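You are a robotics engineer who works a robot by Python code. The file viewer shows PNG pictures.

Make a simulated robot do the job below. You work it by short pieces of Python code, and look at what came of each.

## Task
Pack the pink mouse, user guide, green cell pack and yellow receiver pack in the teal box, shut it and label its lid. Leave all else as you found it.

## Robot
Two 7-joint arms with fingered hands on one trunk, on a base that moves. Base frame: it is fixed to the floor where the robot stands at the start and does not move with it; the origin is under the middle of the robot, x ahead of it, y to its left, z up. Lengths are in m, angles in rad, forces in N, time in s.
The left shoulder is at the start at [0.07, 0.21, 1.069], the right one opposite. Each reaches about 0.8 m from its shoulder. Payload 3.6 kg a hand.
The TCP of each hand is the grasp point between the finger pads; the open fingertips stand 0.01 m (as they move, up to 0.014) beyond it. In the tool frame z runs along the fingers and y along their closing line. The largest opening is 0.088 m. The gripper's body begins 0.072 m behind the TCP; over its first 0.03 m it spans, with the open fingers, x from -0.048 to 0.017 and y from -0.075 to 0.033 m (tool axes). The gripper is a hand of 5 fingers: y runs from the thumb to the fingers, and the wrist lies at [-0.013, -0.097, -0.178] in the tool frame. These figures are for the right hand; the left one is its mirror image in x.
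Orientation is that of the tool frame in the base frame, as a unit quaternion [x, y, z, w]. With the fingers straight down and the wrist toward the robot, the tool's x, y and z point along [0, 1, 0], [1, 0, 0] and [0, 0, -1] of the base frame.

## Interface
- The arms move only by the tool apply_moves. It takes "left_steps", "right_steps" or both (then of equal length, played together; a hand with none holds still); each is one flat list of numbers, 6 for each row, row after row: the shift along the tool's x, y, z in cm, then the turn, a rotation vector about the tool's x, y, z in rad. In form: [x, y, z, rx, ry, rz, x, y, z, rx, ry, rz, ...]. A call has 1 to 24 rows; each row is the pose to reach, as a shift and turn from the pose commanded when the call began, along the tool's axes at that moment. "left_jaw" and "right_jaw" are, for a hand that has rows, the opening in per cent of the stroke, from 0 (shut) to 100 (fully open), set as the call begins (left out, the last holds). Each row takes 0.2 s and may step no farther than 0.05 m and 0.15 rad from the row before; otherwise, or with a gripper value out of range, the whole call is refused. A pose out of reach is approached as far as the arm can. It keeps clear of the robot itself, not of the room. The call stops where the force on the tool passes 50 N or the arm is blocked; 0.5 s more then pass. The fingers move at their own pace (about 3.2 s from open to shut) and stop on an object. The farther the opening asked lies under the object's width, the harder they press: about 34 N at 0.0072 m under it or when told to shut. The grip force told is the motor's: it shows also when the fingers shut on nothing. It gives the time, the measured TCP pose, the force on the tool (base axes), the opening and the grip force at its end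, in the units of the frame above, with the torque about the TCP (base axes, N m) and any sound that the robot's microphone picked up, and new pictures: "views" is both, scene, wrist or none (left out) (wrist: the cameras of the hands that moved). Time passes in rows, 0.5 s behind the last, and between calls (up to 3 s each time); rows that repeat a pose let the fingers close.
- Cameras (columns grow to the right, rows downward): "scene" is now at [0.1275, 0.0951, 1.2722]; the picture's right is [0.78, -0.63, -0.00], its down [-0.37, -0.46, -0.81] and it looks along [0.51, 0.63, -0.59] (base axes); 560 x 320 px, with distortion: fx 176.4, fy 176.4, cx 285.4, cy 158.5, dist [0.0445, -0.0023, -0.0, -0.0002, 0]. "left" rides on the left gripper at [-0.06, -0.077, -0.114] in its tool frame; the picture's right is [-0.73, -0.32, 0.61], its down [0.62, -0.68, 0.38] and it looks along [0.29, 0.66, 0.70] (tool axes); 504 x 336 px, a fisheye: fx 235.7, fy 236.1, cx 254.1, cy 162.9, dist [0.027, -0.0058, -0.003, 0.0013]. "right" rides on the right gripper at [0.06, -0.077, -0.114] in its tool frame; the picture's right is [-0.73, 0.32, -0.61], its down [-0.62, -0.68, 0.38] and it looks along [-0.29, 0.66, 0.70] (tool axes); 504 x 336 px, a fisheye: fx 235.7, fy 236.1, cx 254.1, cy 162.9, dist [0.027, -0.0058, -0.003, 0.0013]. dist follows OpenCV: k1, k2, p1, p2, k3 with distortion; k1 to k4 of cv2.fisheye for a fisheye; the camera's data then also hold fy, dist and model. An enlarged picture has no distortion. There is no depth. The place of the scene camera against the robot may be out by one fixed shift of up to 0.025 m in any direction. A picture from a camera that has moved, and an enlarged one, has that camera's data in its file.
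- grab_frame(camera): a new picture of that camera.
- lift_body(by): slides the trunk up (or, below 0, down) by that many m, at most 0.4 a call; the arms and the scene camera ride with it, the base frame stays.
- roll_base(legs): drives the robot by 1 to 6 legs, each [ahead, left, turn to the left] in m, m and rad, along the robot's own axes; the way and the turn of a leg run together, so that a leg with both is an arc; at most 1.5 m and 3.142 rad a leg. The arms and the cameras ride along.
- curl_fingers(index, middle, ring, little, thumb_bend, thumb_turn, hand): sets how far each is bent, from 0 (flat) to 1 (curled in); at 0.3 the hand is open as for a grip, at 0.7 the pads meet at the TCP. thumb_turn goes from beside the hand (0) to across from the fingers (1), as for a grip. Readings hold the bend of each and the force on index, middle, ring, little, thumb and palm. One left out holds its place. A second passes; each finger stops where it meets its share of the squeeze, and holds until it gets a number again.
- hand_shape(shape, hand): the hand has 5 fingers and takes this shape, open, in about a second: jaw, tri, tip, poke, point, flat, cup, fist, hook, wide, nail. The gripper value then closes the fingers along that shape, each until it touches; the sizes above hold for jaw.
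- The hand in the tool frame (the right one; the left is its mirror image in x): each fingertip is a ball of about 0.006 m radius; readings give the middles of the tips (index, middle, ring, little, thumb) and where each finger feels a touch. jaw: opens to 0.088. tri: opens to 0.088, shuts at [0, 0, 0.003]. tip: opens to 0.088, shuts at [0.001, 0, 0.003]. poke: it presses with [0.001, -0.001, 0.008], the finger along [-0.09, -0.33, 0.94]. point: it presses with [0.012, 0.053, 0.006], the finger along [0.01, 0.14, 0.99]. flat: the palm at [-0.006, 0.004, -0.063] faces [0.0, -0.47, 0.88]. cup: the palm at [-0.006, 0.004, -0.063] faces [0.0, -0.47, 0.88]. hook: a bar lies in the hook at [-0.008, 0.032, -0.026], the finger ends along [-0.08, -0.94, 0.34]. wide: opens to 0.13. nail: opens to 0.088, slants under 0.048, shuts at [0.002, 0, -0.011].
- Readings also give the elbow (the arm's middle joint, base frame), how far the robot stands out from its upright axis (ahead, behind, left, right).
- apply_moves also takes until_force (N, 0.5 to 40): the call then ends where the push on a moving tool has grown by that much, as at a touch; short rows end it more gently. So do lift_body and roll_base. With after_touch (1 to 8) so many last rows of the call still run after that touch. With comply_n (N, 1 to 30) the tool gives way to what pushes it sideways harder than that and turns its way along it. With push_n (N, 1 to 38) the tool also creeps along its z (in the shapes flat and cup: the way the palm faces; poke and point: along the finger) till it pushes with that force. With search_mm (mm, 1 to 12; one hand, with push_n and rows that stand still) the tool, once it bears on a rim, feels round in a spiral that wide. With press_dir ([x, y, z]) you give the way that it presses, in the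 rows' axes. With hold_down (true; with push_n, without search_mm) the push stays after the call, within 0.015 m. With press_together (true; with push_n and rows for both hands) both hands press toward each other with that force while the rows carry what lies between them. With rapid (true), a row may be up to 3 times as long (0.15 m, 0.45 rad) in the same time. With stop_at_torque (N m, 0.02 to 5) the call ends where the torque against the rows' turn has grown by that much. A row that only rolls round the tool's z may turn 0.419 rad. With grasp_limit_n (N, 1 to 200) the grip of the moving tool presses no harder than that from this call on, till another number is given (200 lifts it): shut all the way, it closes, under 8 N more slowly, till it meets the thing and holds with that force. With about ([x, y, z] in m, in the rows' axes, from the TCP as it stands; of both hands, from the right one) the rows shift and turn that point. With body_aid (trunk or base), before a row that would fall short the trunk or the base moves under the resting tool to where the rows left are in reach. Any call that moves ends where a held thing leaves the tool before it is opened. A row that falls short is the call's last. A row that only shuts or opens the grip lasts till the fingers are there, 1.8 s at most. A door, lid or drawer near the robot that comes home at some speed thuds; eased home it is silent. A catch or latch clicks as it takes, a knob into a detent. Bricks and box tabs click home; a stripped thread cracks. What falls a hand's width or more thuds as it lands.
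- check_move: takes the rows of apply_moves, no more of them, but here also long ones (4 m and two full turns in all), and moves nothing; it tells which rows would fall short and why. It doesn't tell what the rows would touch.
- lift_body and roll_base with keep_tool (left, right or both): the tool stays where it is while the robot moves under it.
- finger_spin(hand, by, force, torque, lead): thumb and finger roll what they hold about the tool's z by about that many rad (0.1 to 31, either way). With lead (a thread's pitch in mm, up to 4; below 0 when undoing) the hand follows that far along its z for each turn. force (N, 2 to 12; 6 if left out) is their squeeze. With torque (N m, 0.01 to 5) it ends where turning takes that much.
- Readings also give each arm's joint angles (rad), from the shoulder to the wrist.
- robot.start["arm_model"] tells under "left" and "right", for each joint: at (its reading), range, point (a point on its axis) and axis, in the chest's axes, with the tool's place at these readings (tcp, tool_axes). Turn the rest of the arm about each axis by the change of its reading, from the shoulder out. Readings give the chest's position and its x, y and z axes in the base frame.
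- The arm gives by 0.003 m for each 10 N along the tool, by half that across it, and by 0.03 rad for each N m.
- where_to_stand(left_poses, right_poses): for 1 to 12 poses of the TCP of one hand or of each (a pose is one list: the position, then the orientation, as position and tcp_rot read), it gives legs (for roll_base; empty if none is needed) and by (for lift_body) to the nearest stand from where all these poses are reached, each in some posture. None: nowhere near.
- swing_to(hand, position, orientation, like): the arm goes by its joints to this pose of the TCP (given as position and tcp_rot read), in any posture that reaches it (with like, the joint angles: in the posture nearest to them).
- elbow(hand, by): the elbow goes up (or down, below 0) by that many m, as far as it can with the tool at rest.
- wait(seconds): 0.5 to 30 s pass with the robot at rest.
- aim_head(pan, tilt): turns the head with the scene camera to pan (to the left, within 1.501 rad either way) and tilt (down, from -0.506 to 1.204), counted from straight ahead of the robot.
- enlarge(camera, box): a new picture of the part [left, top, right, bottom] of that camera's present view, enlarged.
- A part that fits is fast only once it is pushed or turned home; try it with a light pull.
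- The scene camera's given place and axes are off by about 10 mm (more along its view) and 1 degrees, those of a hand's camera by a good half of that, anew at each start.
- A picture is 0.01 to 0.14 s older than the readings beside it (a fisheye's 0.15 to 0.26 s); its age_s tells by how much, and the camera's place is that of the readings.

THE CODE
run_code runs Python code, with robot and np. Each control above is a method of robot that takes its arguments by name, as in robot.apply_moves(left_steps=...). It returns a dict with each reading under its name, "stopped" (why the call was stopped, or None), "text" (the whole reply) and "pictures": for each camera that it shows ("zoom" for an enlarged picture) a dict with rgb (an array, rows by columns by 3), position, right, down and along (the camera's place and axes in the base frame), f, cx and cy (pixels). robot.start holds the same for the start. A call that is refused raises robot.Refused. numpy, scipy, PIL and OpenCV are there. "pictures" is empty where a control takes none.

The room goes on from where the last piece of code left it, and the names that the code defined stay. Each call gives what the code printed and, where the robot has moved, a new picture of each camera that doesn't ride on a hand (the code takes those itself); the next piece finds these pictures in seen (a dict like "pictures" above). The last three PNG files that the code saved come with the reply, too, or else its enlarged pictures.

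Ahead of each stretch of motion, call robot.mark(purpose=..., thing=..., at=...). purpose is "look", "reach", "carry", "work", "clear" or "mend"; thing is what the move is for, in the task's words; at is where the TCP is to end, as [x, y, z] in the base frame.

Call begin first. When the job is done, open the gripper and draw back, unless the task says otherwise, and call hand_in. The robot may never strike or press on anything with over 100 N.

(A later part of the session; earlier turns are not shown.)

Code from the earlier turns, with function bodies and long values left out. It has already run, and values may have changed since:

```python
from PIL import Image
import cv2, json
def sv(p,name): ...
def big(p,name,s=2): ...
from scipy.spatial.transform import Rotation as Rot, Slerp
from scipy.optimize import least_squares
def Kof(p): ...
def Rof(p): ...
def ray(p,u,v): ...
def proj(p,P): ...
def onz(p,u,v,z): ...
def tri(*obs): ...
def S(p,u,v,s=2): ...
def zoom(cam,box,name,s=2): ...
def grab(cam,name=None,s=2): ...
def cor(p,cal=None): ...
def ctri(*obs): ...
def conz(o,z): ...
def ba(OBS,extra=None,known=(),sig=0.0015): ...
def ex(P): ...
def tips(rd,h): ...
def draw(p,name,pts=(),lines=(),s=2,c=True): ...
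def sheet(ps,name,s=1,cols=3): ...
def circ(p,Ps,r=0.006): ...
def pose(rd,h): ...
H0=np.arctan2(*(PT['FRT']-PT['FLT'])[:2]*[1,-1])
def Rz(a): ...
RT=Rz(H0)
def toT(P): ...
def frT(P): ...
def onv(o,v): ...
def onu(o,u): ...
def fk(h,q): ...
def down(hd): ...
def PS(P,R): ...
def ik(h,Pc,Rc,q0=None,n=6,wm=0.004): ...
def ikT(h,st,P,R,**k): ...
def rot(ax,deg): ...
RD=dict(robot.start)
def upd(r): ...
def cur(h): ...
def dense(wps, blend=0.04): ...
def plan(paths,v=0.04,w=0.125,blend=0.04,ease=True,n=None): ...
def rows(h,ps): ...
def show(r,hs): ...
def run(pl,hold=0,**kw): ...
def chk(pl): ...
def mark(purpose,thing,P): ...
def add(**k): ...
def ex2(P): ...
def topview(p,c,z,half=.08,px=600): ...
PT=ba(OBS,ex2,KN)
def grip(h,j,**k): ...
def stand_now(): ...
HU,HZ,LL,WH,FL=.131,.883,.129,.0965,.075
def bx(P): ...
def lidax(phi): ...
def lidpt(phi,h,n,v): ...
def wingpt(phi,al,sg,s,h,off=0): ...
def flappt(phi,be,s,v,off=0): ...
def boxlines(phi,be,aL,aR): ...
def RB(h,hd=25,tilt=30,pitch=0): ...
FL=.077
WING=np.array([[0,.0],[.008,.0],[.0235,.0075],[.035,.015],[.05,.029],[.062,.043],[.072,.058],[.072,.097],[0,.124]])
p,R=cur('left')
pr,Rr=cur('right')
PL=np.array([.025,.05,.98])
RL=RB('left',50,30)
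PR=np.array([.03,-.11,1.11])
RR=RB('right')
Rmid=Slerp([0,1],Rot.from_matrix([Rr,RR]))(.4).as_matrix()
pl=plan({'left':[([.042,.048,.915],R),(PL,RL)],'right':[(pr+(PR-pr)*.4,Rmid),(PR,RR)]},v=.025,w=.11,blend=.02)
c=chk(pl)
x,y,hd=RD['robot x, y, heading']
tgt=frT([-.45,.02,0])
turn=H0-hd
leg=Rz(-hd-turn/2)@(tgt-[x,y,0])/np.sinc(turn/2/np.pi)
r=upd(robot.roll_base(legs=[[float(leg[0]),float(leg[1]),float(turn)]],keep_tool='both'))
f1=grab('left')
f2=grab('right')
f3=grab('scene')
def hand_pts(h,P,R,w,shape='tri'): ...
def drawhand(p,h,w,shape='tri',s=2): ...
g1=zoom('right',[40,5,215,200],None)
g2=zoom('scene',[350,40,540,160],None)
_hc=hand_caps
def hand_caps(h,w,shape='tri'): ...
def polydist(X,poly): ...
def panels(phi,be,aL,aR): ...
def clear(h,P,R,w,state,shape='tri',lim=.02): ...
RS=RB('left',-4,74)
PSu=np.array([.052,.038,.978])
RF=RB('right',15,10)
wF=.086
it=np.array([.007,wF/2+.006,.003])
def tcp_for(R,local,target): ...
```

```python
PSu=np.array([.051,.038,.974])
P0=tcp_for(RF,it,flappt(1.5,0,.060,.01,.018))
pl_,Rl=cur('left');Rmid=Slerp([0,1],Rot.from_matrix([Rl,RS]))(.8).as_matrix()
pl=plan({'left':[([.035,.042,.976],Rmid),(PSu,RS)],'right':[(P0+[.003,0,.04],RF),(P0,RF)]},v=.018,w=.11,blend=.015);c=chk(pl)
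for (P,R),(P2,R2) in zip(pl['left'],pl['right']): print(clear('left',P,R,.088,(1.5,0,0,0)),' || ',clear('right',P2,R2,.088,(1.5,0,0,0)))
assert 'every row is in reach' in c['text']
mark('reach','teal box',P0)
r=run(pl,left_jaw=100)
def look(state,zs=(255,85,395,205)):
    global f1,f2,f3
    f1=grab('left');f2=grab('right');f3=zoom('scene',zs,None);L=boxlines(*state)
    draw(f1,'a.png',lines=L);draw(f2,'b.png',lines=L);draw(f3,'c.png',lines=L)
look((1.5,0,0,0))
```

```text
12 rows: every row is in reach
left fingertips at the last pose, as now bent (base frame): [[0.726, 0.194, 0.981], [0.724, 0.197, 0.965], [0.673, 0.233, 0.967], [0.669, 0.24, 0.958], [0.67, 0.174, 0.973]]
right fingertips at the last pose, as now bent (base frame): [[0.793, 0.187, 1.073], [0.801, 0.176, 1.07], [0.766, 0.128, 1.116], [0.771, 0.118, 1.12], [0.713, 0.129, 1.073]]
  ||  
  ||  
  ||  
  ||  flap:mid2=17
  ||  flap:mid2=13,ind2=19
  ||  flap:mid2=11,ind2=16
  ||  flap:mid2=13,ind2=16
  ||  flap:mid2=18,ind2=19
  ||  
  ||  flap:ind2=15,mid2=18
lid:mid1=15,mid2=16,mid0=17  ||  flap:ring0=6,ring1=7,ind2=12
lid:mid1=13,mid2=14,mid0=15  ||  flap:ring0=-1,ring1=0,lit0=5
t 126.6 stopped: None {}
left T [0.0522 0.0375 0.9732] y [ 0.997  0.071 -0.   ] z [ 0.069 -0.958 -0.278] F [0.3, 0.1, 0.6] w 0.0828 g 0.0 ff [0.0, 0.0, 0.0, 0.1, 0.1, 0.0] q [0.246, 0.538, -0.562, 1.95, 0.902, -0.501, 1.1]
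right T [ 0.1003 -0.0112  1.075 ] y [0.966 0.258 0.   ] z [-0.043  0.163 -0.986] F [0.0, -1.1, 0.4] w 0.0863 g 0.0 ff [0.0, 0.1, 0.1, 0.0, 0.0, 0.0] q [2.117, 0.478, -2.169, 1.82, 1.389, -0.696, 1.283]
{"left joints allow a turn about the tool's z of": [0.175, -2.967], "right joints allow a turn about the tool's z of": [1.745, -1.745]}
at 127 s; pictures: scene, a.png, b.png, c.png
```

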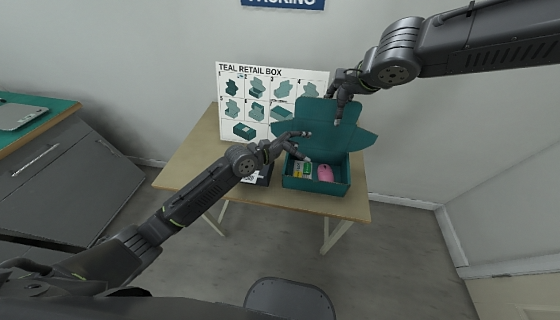

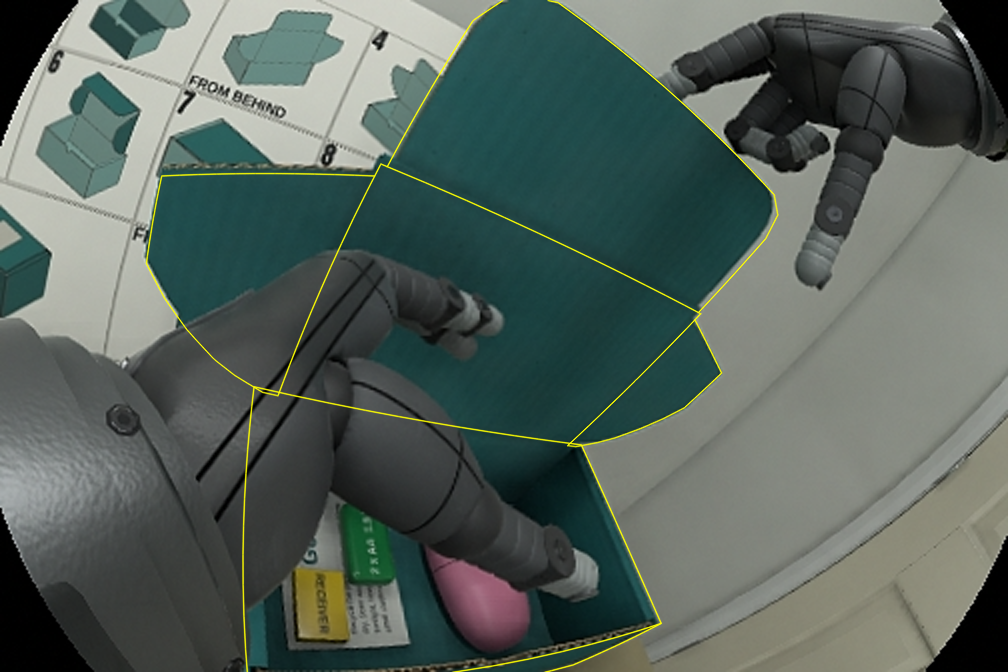

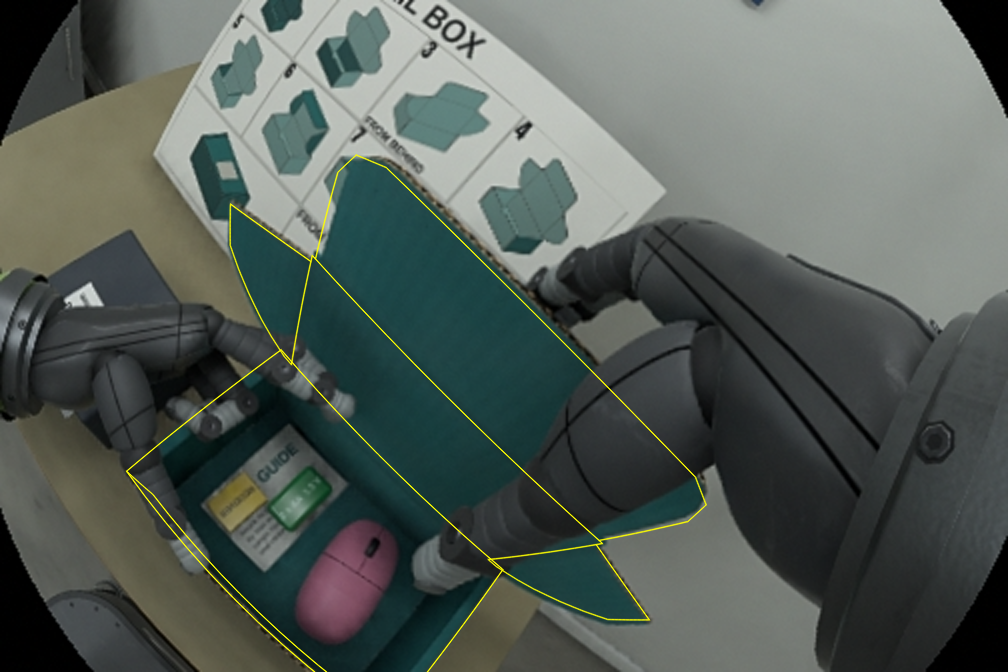

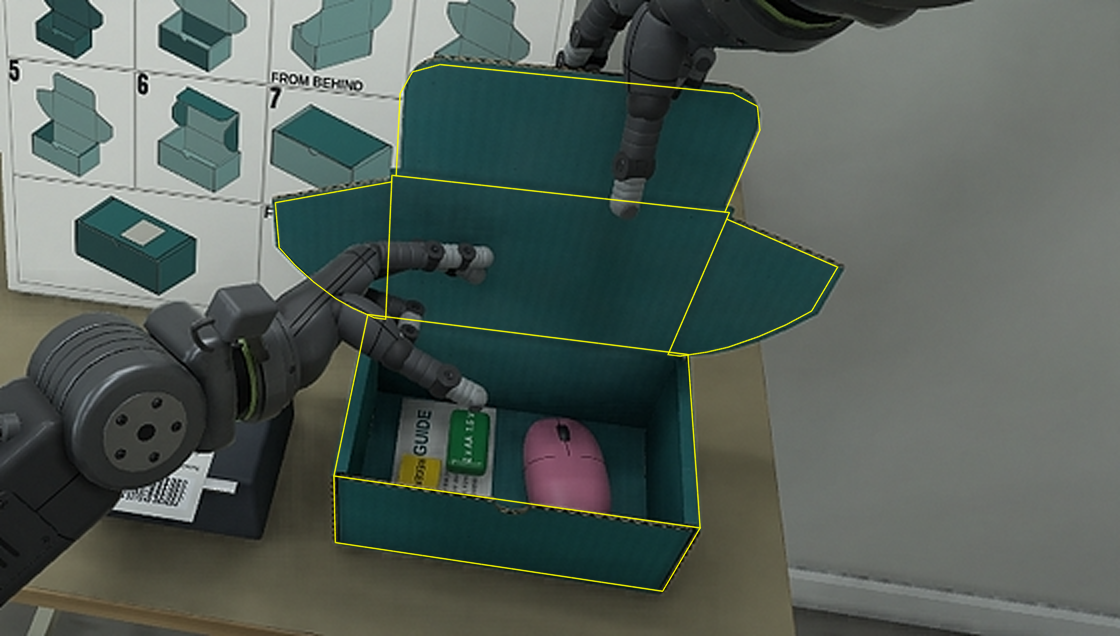

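```python
wp=[(tcp_for(RF,it,flappt(phi,be,s,.015,.0075)),RF) for phi,be,s in [(1.5,0,.06),(10,5,.06),(10,25,.06),(10,40,.06),(10,55,.06)]]
pl=plan({'right':wp},v=.011,blend=.01)
mark('work','teal box',wp[-1][0])
r=run(pl);print(r['left_finger forces'],r.get('left_touch'))
look((10,55,0,0))
```

```text
t 129.4 stopped: None {}
right T [ 0.0105 -0.003   1.0441] y [0.967 0.254 0.009] z [-0.037  0.177 -0.984] F [1.6, 1.8, 2.2] w 0.0853 g 0.0 ff [3.7, 0.1, 0.0, 0.0, 0.1, 0.1] q [2.115, 0.539, -2.164, 2.18, 1.045, -0.817, 1.709]
{'left_touch': [[-0.0103, 0.0523, 0.0077], None, None, None, None], 'right_touch': [[0.0077, 0.0447, 0.0056], None, None, None, None], "right joints allow a turn about the tool's z of": [2.094, -0.524]}
[3.8, 0.0, 0.0, 0.1, 0.1, 0.0] [[-0.0103, 0.0523, 0.0077], None, None, None, None]
at 130 s; pictures: scene, a.png, b.png, c.png
```

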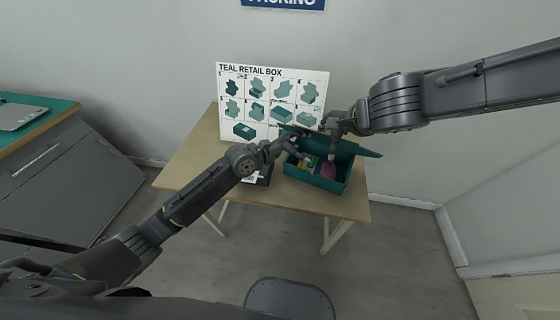

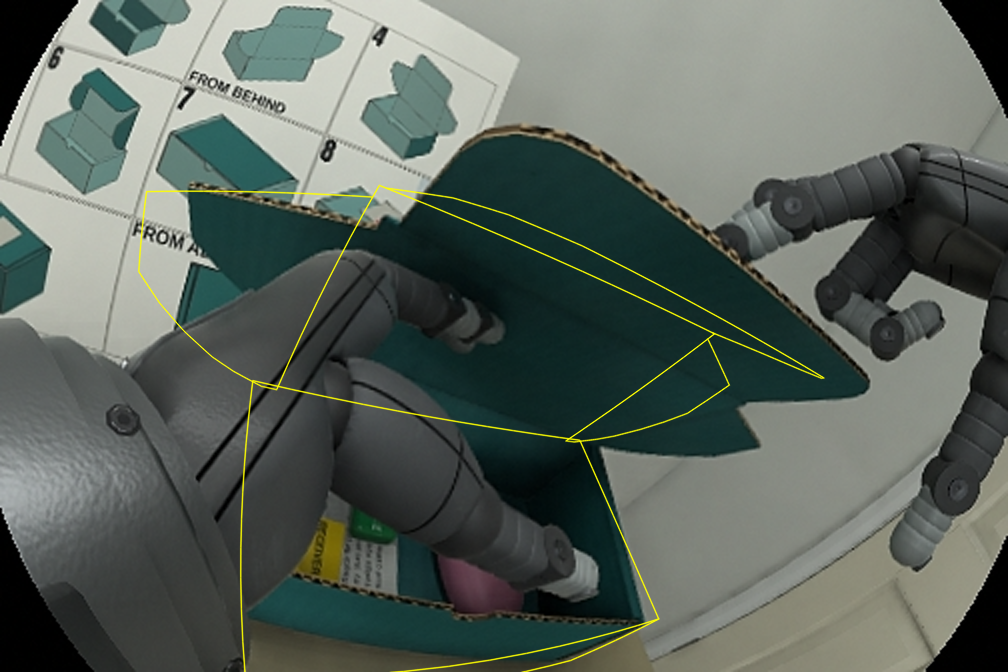

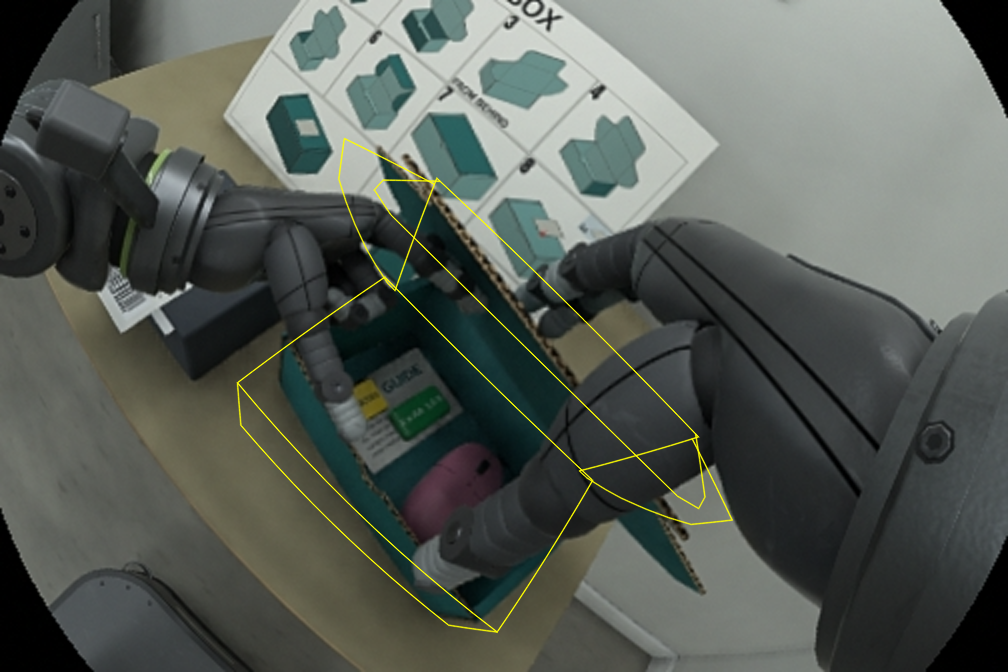

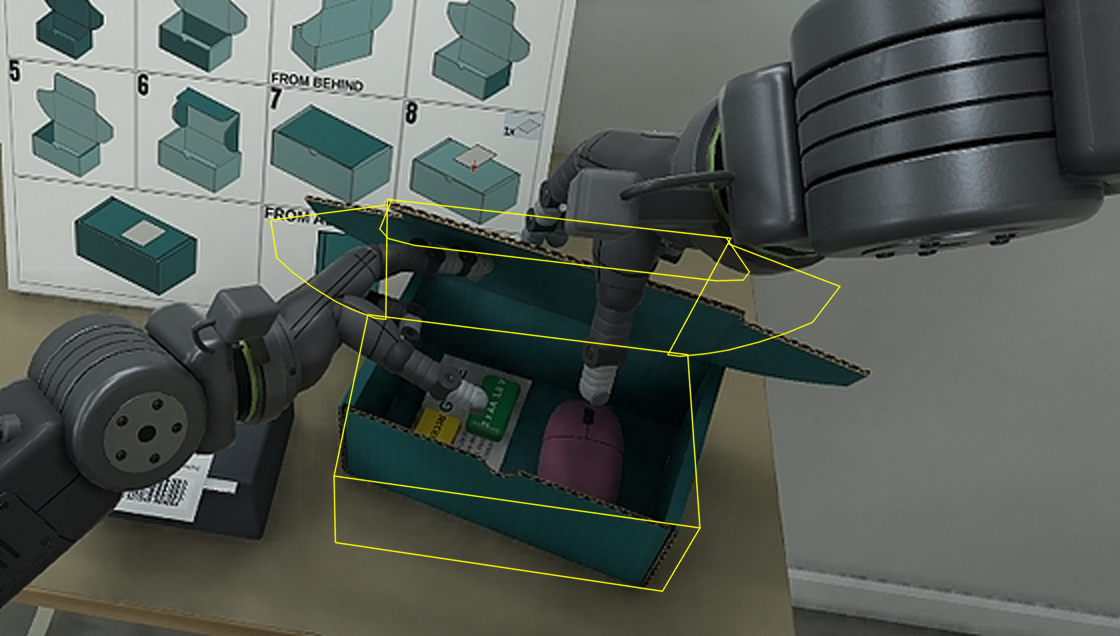

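```python
def gam(p,name,s=2,g=.6):
    im=Image.fromarray(np.clip((p['rgb']/255.)**g*255,0,255).astype(np.uint8));im.resize((int(im.width*s),int(im.height*s)),Image.LANCZOS).save(name)
h1=zoom('left',[100,40,440,336],None);h2=zoom('right',[120,60,380,330],None);h3=zoom('scene',[275,110,395,205],None)
gam(h1,'a.png');gam(h2,'b.png');gam(h3,'c.png')
print(RD['left_contact_force'],RD['right_contact_force'])
```

```text
[-3.7, -1.4, -1.5] [1.6, 1.8, 2.2]
at 131 s; pictures: a.png, b.png, c.png
```

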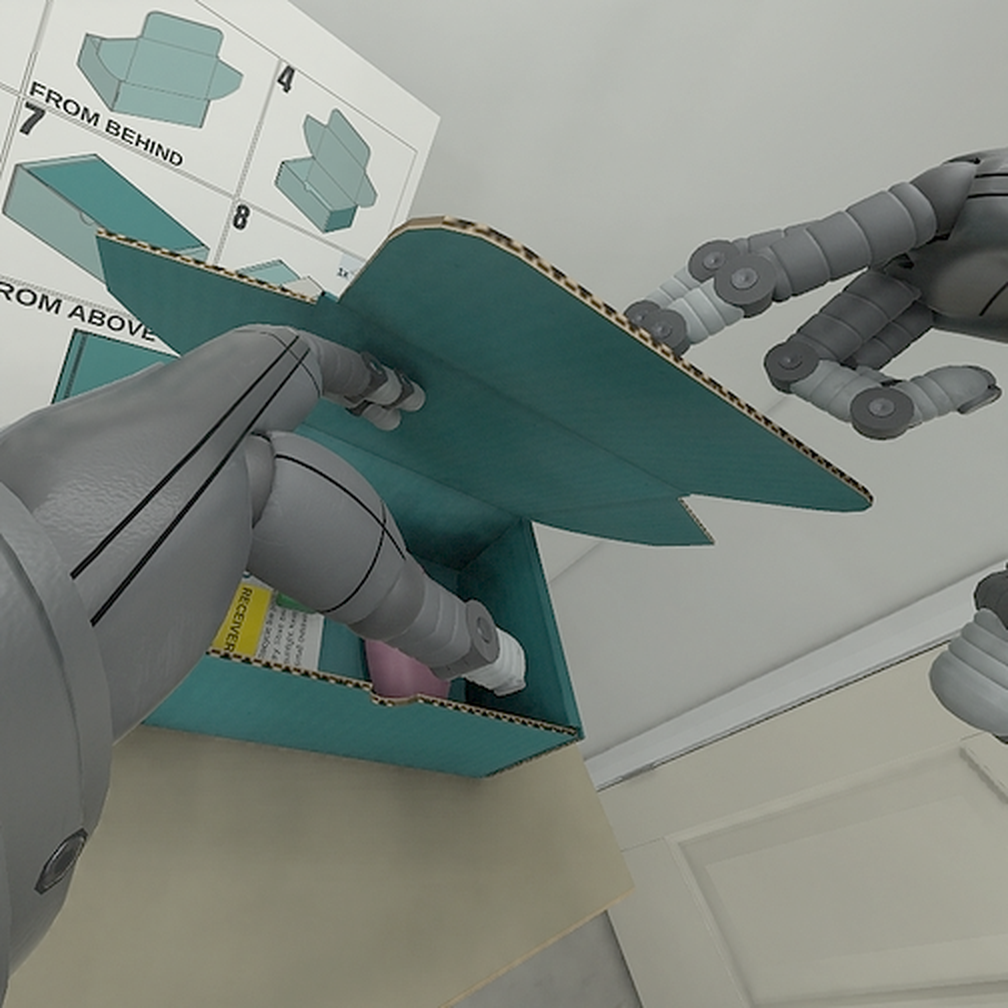

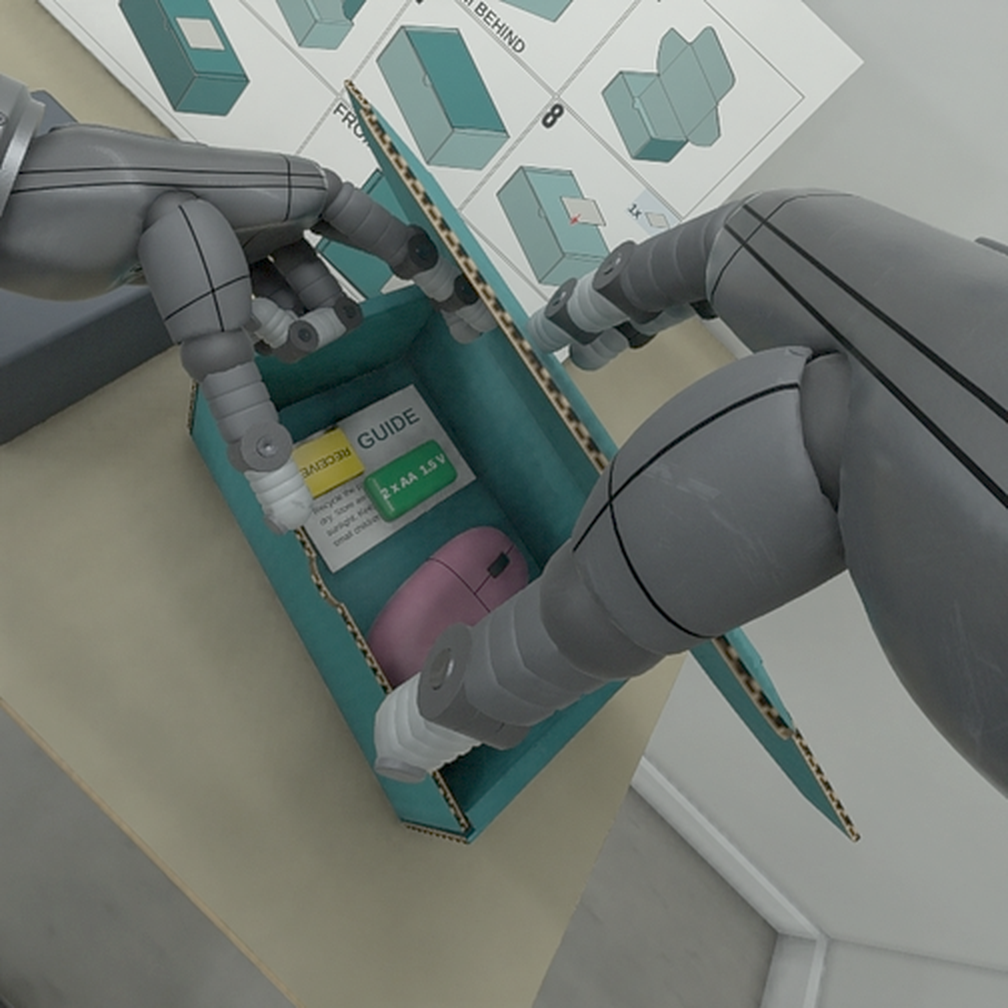

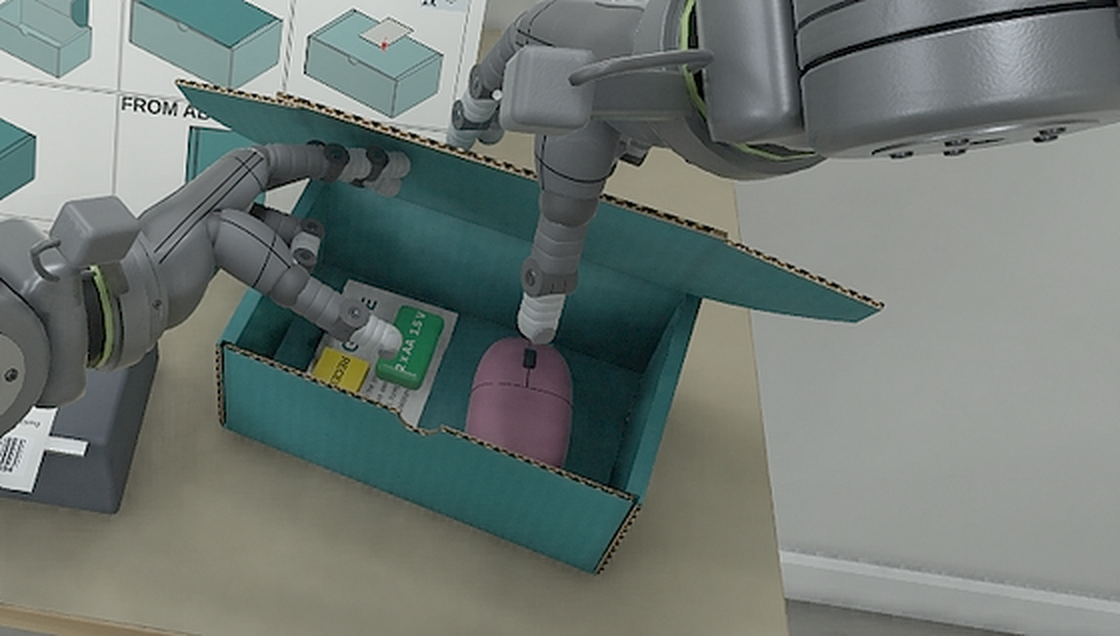

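```python
BX=dict(u=0.,v=0.,yaw=0.,pitch=0.)
def bx(P):
    f=np.array([-.003,0,.801]);Q=(np.array(P)-f)@rot([0,1,0],-BX['pitch']).T+f if BX['pitch'] else np.array(P)
    c=np.array([.065,0,0]);return (Q-c)@Rz(np.radians(BX['yaw'])).T+c+[BX['u'],BX['v'],0]
ST=dict(phi=1.5,be=0.,aL=0.,aR=0.)
def stt(): return (ST['phi'],ST['be'],ST['aL'],ST['aR'])
def feat(n):
    phi,be,aL,aR=stt()
    F=dict(FLT=[-.003,.1093,.8845],FRT=[-.003,-.1093,.8845],FLB=[-.003,.1093,.801],FRB=[-.003,-.1093,.801],BLT=[.132,.1093,.8845],BRT=[.132,-.1093,.8845],BLB=[.132,.1093,.801],BRB=[.132,-.1093,.801])
    if n in F: return bx(F[n])
    if n[0]=='W': return wingpt(phi,aL if n[1]=='L' else aR,1 if n[1]=='L' else -1,*dict(a=(.072,.097),b=(.072,.058),r=(0,.124))[n[2]])
    if n=='CL': return lidpt(phi,LL,0,WH)
    if n=='CR': return lidpt(phi,LL,0,-WH)
    if n=='tip': return np.array([flappt(phi,be,FL,.07),flappt(phi,be,FL,-.07)])
    if n=='crease': return np.array([flappt(phi,be,0,.07),flappt(phi,be,0,-.07)])
    if n=='front': return bx([[-.002,.1,.8845],[-.002,-.1,.8845]])
def fit(obs,free):
    rays=[]
    for n,o in obs:
        a,d=ray(cor(o[0]),o[1],o[2]);rays.append((n,toT(a),d@RT))
    def setx(x):
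        for k,val in zip(free,x): (BX if k in BX else ST)[k]=float(val)*(.001 if k in 'uv' else 1)
    def f(x):
        setx(x);r=[]
        for n,a,d in rays:
            P=feat(n)
            if P.ndim==1: r.append(np.cross(P-a,d))
            else: m=np.cross(P[1]-P[0],d);r.append([(P[0]-a)@m/np.linalg.norm(m),0,0])
        return np.concatenate(r)*1000
    x0=[(BX if k in BX else ST)[k]*(1000 if k in 'uv' else 1)+.01 for k in free]
    s=least_squares(f,x0,loss='soft_l1',f_scale=2);setx(s.x)
    print({k:round(v,4) for k,v in {**BX,**ST}.items()},[(n,round(float(e),1)) for (n,_),e in zip(obs,np.linalg.norm(s.fun.reshape(-1,3),axis=1))])
fit([('FLT',S(h3,217,343)),('FLB',S(h3,219,425)),('FRT',S(h3,641,505)),('FRB',S(h3,599,575)),('BRT',S(h3,701,299)),('WLa',S(h3,176,82)),('WRa',S(h3,884,306)),('WRb',S(h3,857,321)),
 ('FRT',S(h2,470,842)),('FRB',S(h2,404,828)),('FLB',S(h2,188,430)),('WLa',S(h2,347,82)),('WRa',S(h2,857,839)),('tip',S(h2,560,405)),('tip',S(h2,430,210)),
 ('FRT',S(h1,584,738)),('FRB',S(h1,484,777)),('WLa',S(h1,97,233)),('WRa',S(h1,713,542)),('WRb',S(h1,656,545)),('CR',S(h1,682,495)),('CL',S(h1,320,297)),('tip',S(h1,700,377)),('tip',S(h1,550,271))],['u','v','yaw','pitch','phi','be','aL','aR'])
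for h in ('left','right'): print(h,clear(h,*cur(h),.087,stt()))
L=boxlines(*stt());draw(h1,'a.png',lines=L);draw(h3,'c.png',lines=L)
```

```text
{'u': 0.0265, 'v': -0.0103, 'yaw': -15.5858, 'pitch': 3.4509, 'phi': 29.2941, 'be': 12.9611, 'aL': -0.3734, 'aR': 0.5846} [('FLT', 1.2), ('FLB', 1.3), ('FRT', 0.9), ('FRB', 0.7), ('BRT', 4.0), ('WLa', 1.5), ('WRa', 4.0), ('WRb', 3.7), ('FRT', 0.6), ('FRB', 0.9), ('FLB', 1.6), ('WLa', 1.5), ('WRa', 1.0), ('tip', 0.5), ('tip', 0.2), ('FRT', 1.4), ('FRB', 1.8), ('WLa', 1.1), ('WRa', 0.9), ('WRb', 0.9), ('CR', 2.8), ('CL', 0.6), ('tip', 0.2), ('tip', 0.8)]
left lid:ind1=-2,ind2=-1,mid1=2 | flap:ind0=3,ind1=4,ind2=8 | wL:mid0=7,mid1=8,ind0=11
right flap:ind2=1,mid2=4,ring1=7
at 131 s; pictures: a.png, c.png
```

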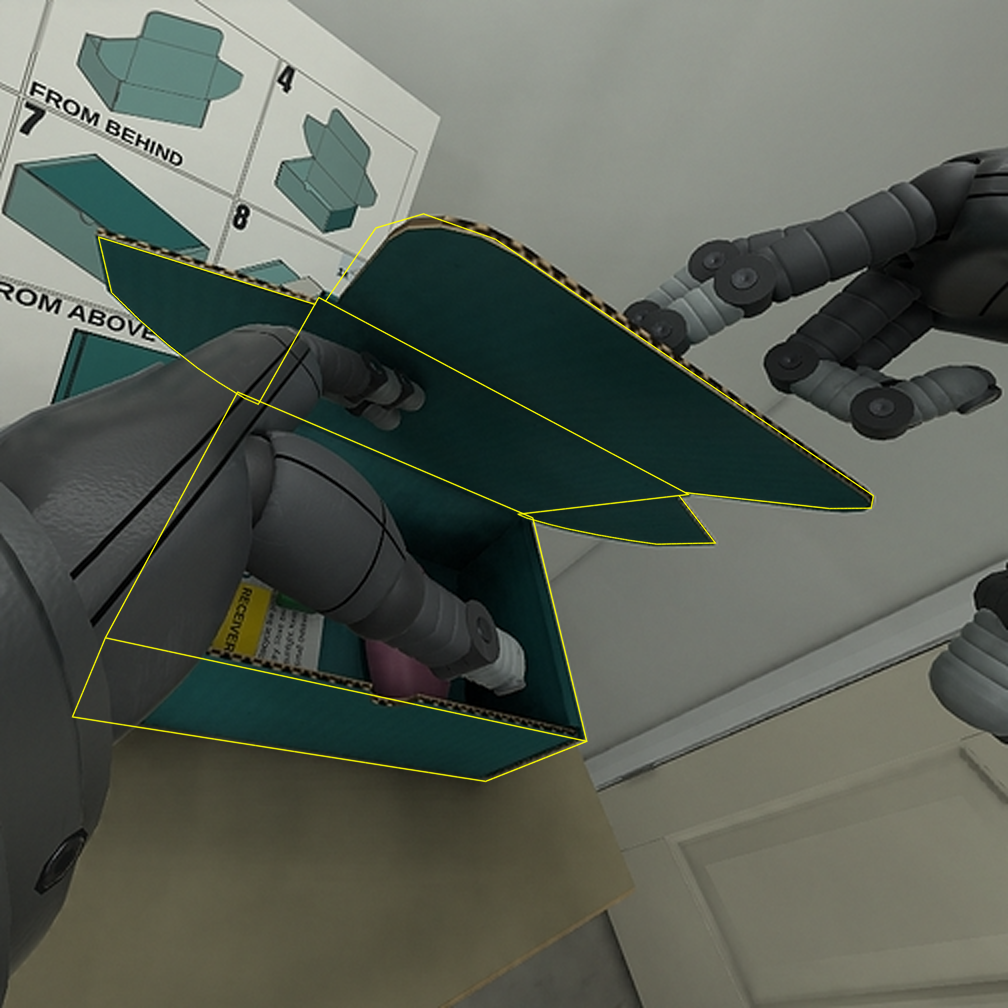

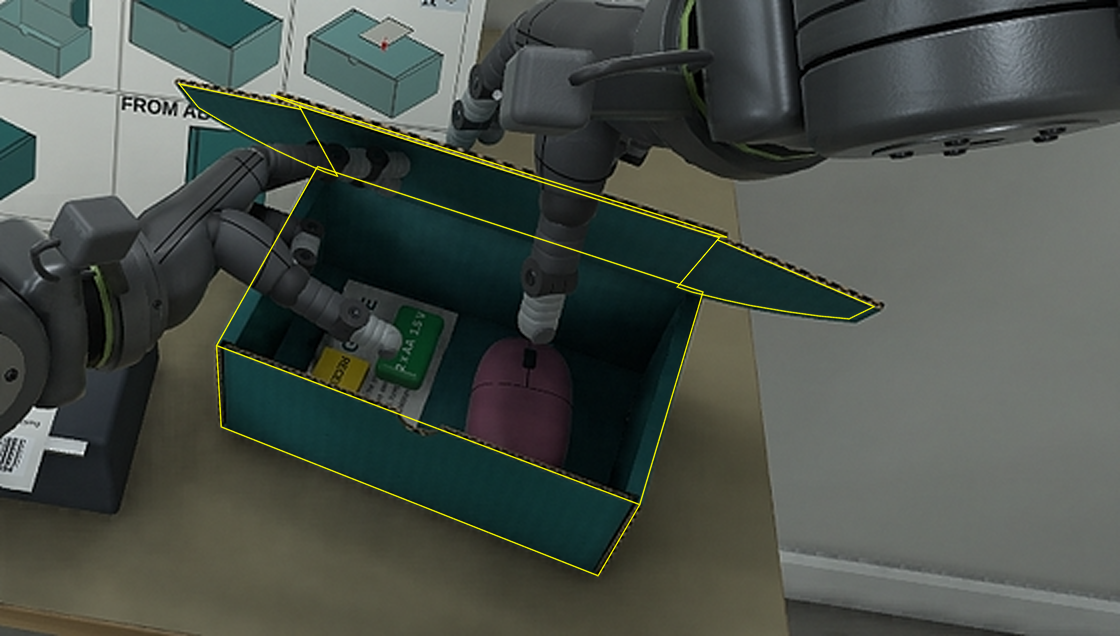

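```python
def lidco(P):
    o=lidpt(ST['phi'],0,0,0);E=np.array([lidpt(ST['phi'],1,0,0),lidpt(ST['phi'],0,1,0),lidpt(ST['phi'],0,0,1)])-o;return E@(np.array(P)-o)
def tipT(h,i): return toT(tips(RD,h))[i]
print('L index',lidco(tipT('left',0)),'R index',lidco(tipT('right',0)))
pL,RL=cur('left');iL=tipT('left',0);ax=lidpt(0,0,0,1)-lidpt(0,0,0,0)
pR,RR=cur('right')
for pit in (0,20,30):
    Q=rot(ax,-pit);P2=iL+Q@(pL-iL);R2=Q@RL
    print('pitch',pit,ikT('left',stand_now(),P2,R2,n=1,q0=RD['left_joint angles']))
    for be in (30,50,65,80,95): print('  ',be,clear('left',P2,R2,.087,(ST['phi'],be,0,0)))
for be in (13,30,50,65,80,95):
    R2=rot(ax,-(be-13)*.4)@RR
    P=tcp_for(R2,it,flappt(ST['phi'],be,.064,.03,.0075));print(be,P,clear('right',P,R2,wF,(ST['phi'],be,0,0)),ikT('right',stand_now(),P,R2,n=1,q0=RD['right_joint angles'])[:2])
```

```text
L index [0.1097 0.0097 0.046 ] R index [0.1841 0.0045 0.0164]
pitch 0 (array([ 0.2877,  0.5968, -0.6363,  1.9434,  0.8782, -0.443 ,  1.1863]), np.float64(1.2373524843575901e-05), array([-0.2831,  0.3878,  0.9742]))
   30 lid:ind1=-2,ind2=-1,mid1=2 | flap:ind0=2,ind1=3,ind2=8 | wL:mid0=7,mid1=8,ind0=11
   50 lid:ind1=-2,ind2=-1,mid1=2 | flap:ind0=-4,ind1=1,palm=1 | wL:mid0=7,mid1=8,ind0=11
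   65 lid:ind1=-2,ind2=-1,mid1=2 | flap:ind0=-10,ind1=-2,palm=1 | wL:mid0=7,mid1=8,ind0=11
   80 lid:ind1=-2,ind2=-1,mid1=2 | flap:ind0=-9,ind1=-5,ring2=-2 | wL:mid0=7,mid1=8,ind0=11
   95 lid:ind1=-2,ind2=-1,mid1=2 | flap:ind0=-10,ind1=-9,lit1=-8 | wL:mid0=7,mid1=8,ind0=11
pitch 20 (array([ 0.077 ,  0.2939, -0.3548,  1.7561,  1.7161, -0.4321, -0.1447]), np.float64(2.5710524317020142e-05), array([-0.3302,  0.309 ,  0.9264]))
   30 lid:mid1=-1,ind2=-1,mid2=0 | flap:ind1=7,ind0=9,ind2=9 | wL:mid0=8,mid1=9,ind0=15 | prn:wrist=19
   50 lid:mid1=-1,ind2=-1,mid2=0 | flap:ind0=5,ind1=6,ind2=9 | wL:mid0=8,mid1=9,ind0=15 | prn:wrist=19
   65 lid:mid1=-1,ind2=-1,mid2=0 | flap:ind0=-1,ind1=2,palm=4 | wL:mid0=8,mid1=9,ind0=15 | prn:wrist=19
   80 lid:mid1=-1,ind2=-1,mid2=0 | flap:ind0=-9,ind1=-2,palm=0 | wL:mid0=8,mid1=9,ind0=15 | prn:wrist=19
   95 lid:mid1=-1,ind2=-1,mid2=0 | flap:ind0=-10,ind1=-7,mid0=0 | wL:mid0=8,mid1=9,ind0=15 | prn:wrist=19
pitch 30 (array([ 0.435 ,  0.6358, -1.014 ,  1.6139,  0.6523,  0.4218,  1.189 ]), np.float64(2.7853202126328817e-06), array([-0.2562,  0.392 ,  0.9895]))
   30 lid:mid1=-3,mid2=-2,ind2=-1 | flap:ind1=8,ind2=9,ind0=12 | wL:mid0=7,mid1=8,ind0=17 | prn:wrist=-15,flange=1
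   50 lid:mid1=-3,mid2=-2,ind2=-1 | flap:ind1=8,ind0=8,ind2=9 | wL:mid0=7,mid1=8,ind0=17 | prn:wrist=-15,flange=1
   65 lid:mid1=-3,mid2=-2,ind2=-1 | flap:ind0=4,ind1=5,ind2=9 | wL:mid0=7,mid1=8,ind0=17 | prn:wrist=-15,flange=1
   80 lid:mid1=-3,mid2=-2,ind2=-1 | flap:ind0=-5,ind1=0,palm=2 | wL:mid0=7,mid1=8,ind0=17 | prn:wrist=-15,flange=1
   95 lid:mid1=-3,mid2=-2,ind2=-1 | flap:ind0=-9,ind1=-5,mid0=3 | wL:mid0=7,mid1=8,ind0=17 | prn:wrist=-15,flange=1
13 [0.0063 0.0123 1.0507] flap:ind2=0,mid2=3,ind1=12 (array([ 1.8942,  0.5767, -1.9047,  2.1648,  1.0368, -1.0248,  1.6072]), np.float64(7.264573604371832e-05))
30 [-0.006   0.0157  1.0321] flap:ind2=0,mid2=1,ind1=13 (array([ 1.9005,  0.52  , -1.9912,  2.2572,  0.8065, -1.0956,  1.7973]), np.float64(0.00011829846983451928))
50 [-0.0139  0.0179  1.0063] flap:mid2=0,ind2=0,ind1=14 (array([ 1.8879,  0.4196, -2.1143,  2.3158,  0.557 , -1.2166,  1.989 ]), np.float64(0.0001901182546729072))
65 [-0.0147  0.0181  0.9857] flap:mid2=-1,ind2=0,mid1=13 (array([ 1.8433,  0.3434, -2.196 ,  2.3208,  0.3937, -1.331 ,  2.0794]), np.float64(0.00026863346194791156))
80 [-0.0108  0.0171  0.9653] flap:mid2=-3,ind2=0,mid1=11 (array([ 1.8821,  0.1868, -2.3622,  2.2939,  0.2852, -1.4037,  2.2641]), np.float64(0.0004670993531665953))
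95 [-0.0025  0.0147  0.9463] flap:mid2=-4,ind2=0,mid1=8 (array([ 1.972 , -0.0523, -2.5556,  2.2356,  0.2776, -1.4037,  2.5194]), np.float64(0.006932746661106912))
at 131 s; pictures: none, as the robot has not moved
```

```python
fw=np.cross(ax,[0,0,1])
Q=rot(fw,-5)@rot(ax,-12);PL2=iL+Q@(pL-iL);RL2=Q@RL
print(RL2[:,2],clear('left',PL2,RL2,.087,(ST['phi'],58,0,0)))
wp=[(tcp_for(RR,it,flappt(ST['phi'],be,s,.017,.0075)),RR) for be,s in [(24,.056),(35,.057),(46,.058),(58,.058)]]
pl=plan({'right':wp,'left':[(pL+(PL2-pL)*k,Slerp([0,1],Rot.from_matrix([RL,RL2]))(k).as_matrix()) for k in (.3,.6,.9,1)]},v=.007,w=.05,blend=.01);c=chk(pl)
assert 'every row is in reach' in c['text'] and RL2[2,2]>RL[2,2]
mark('work','teal box',wp[-1][0])
r=run(pl)
def look3(b1=(100,40,440,336),b2=(110,40,400,336),b3=(265,105,395,205)):
    global h1,h2,h3
    h1=zoom('left',b1,None);h2=zoom('right',b2,None);h3=zoom('scene',b3,None);L=boxlines(*stt())
    for p,n in ((h1,'a.png'),(h2,'b.png'),(h3,'c.png')):
        q=dict(p);q['rgb']=np.clip((p['rgb']/255.)**.6*255,0,255).astype(np.uint8);draw(q,n,lines=L)
ST['be']=58;look3()
```

```text
[ 0.1101 -0.9857 -0.1276] lid:ind2=-1,ind1=0,mid1=1 | flap:ind0=3,ind1=5,palm=7 | wL:mid0=10,mid1=11,ind0=14
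8 rows: every row is in reach
left fingertips at the last pose, as now bent (base frame): [[0.744, 0.202, 0.98], [0.747, 0.204, 0.967], [0.677, 0.231, 0.95], [0.675, 0.237, 0.941], [0.654, 0.167, 0.957]]
right fingertips at the last pose, as now bent (base frame): [[0.676, 0.164, 1.004], [0.689, 0.156, 1.001], [0.654, 0.107, 1.048], [0.659, 0.097, 1.052], [0.601, 0.108, 1.005]]
t 133.5 stopped: None {}
right T [-0.0145  0.0019  1.0096] y [0.966 0.256 0.014] z [-0.032  0.174 -0.984] F [1.8, -1.2, 3.9] w 0.0869 g 0.2 ff [0.1, 4.7, 0.1, 0.0, 0.0, 0.0] q [2.019, 0.515, -2.175, 2.257, 0.852, -0.89, 1.878]
left T [0.0543 0.0365 0.9637] y [0.983 0.092 0.158] z [ 0.112 -0.986 -0.121] F [-3.0, 0.3, -3.1] w 0.0826 g 0.1 ff [4.8, 0.0, 0.0, 0.0, 0.0, 0.0] q [0.387, 0.688, -0.901, 1.824, 1.223, 0.044, 0.867]
{'left_touch': [[-0.0101, 0.0581, 0.0042], None, None, None, None], 'right_touch': [None, [-0.0116, 0.0537, 0.0091], None, None, None], "left joints allow a turn about the tool's z of": [1.571, 0.0], "right joints allow a turn about the tool's z of": [2.443, -0.873]}
at 133 s; pictures: scene, a.png, b.png, c.png
```

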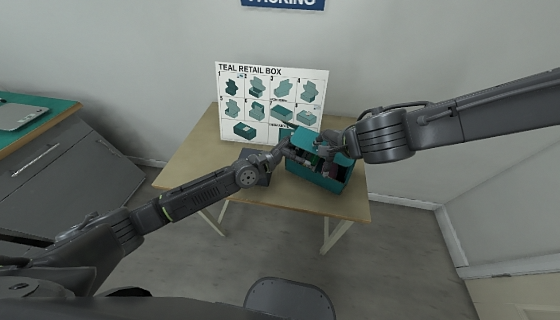

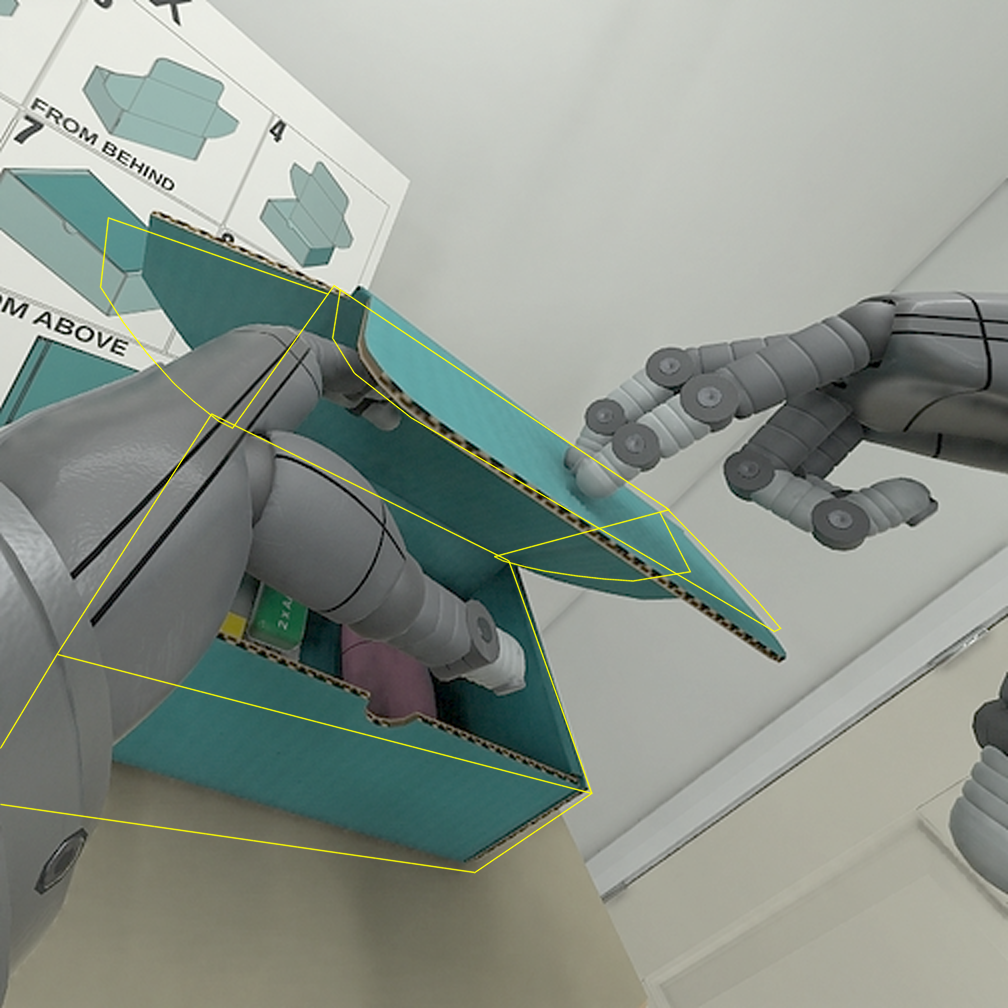

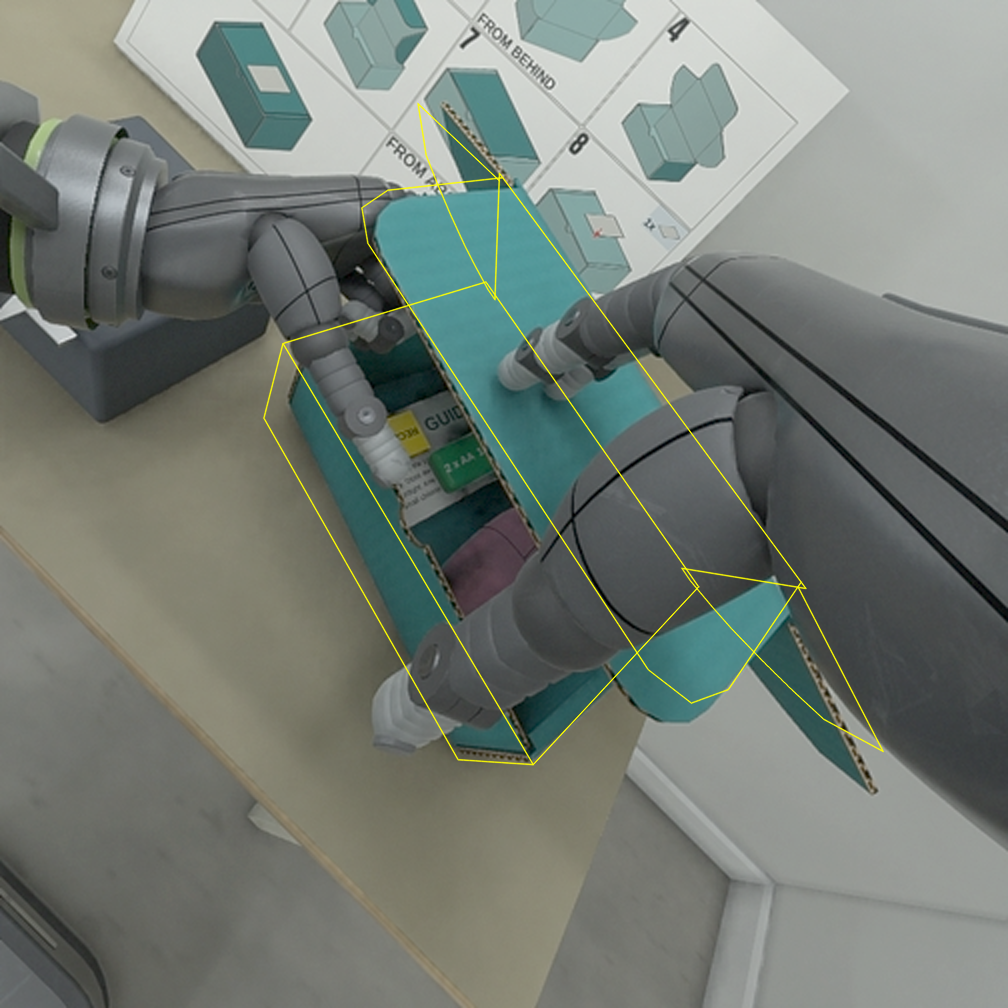

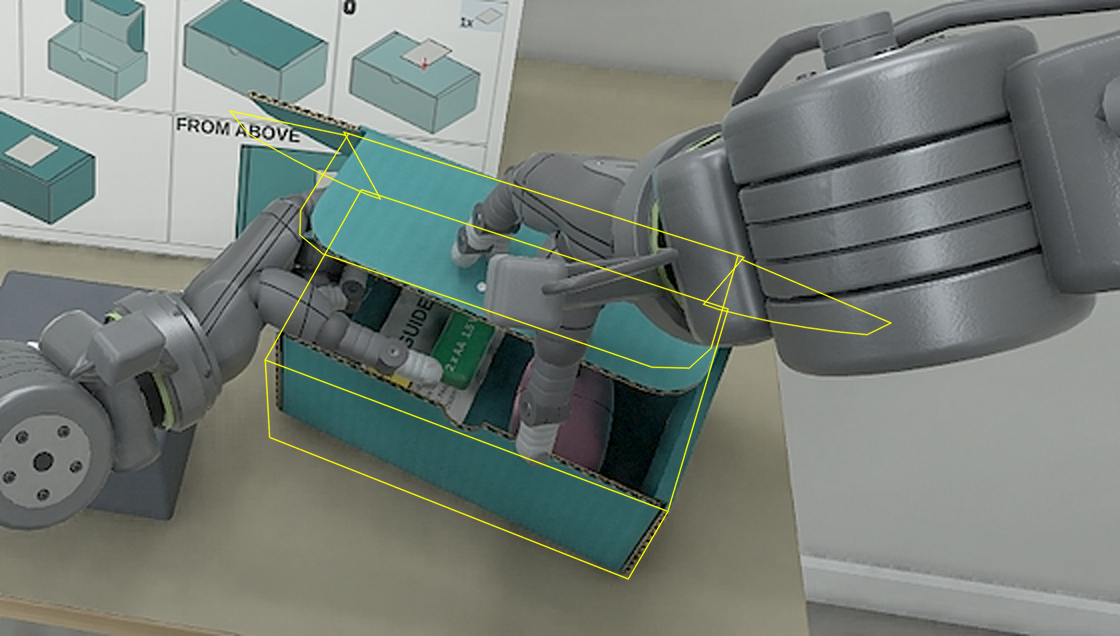

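```python
fit([('FLT',S(h3,277,333)),('FLB',S(h3,276,409)),('FRT',S(h3,667,510)),('FRB',S(h3,624,575)),('WLa',S(h3,249,94)),('tip',S(h3,420,292)),('tip',S(h3,620,372)),
 ('FRT',S(h2,533,763)),('FRB',S(h2,455,755)),('FLB',S(h2,288,400)),('WLa',S(h2,444,104)),('WRa',S(h2,875,793)),('tip',S(h2,420,325)),('tip',S(h2,520,512)),
 ('FRT',S(h1,588,789)),('FRB',S(h1,467,864)),('WLa',S(h1,150,217)),('CL',S(h1,354,290)),('tip',S(h1,500,468)),('tip',S(h1,720,617))],['u','v','yaw','pitch','phi','be'])
for h in ('left','right'): print(h,clear(h,*cur(h),.087,stt()))
def touchT(h):
    p,R=cur(h);return {i:p+R@np.array(t) for i,t in enumerate(r.get(h+'_touch') or []) if t is not None}
for h in ('left','right'):
    for i,t in touchT(h).items(): print(h,i,t,lidco(t),np.array(RD[h+'_contact_force'])@RT)
print('BLB',feat('BLB'),'BRB',feat('BRB'),'FRB',feat('FRB'))
f4=zoom('scene',(255,85,395,205),None)
a=cv2.cvtColor(f3['rgb'],cv2.COLOR_RGB2GRAY)[:95,5:190].astype(np.float32);b=cv2.cvtColor(f4['rgb'],cv2.COLOR_RGB2GRAY)[:95,5:190].astype(np.float32);print(cv2.phaseCorrelate(a,b))
f5=zoom('scene',(200,50,380,200),None);draw(f5,'a.png',pts=[PT['BRD'],PT['LTL'],PT['LBL'],PT['LBR']],lines=[frT(np.array(panels(*stt())['brd']))])
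```

```text
{'u': 0.0361, 'v': -0.0172, 'yaw': -20.4795, 'pitch': 6.0942, 'phi': 31.3595, 'be': 54.9352, 'aL': -0.3734, 'aR': 0.5846} [('FLT', 2.2), ('FLB', 3.5), ('FRT', 3.1), ('FRB', 0.8), ('WLa', 0.3), ('tip', 0.9), ('tip', 0.7), ('FRT', 3.1), ('FRB', 2.0), ('FLB', 4.6), ('WLa', 2.0), ('WRa', 3.1), ('tip', 0.3), ('tip', 1.4), ('FRT', 2.7), ('FRB', 1.7), ('WLa', 3.2), ('CL', 5.1), ('tip', 2.0), ('tip', 0.5)]
left lid:ind2=2,ind1=4,mid1=6 | flap:ind0=3,ind1=6,palm=6 | wL:mid0=14,mid1=15,ind0=16
right flap:mid2=1,ind2=4,mid1=13
left 0 [0.1104 0.0363 0.9823] [0.1084 0.0008 0.0534] [-2.7769  1.1742 -3.1   ]
right 1 [0.0401 0.0062 0.9994] [0.1556 0.0343 0.0005] [ 1.3643 -1.6789  3.9   ]
BLB [0.2014 0.062  0.8153] BRB [ 0.1249 -0.1427  0.8153] FRB [-0.0008 -0.0958  0.801 ]
((-0.015229786785923238, -1.2620853774848868), 0.9543026331812143)
at 133 s; pictures: a.png
```

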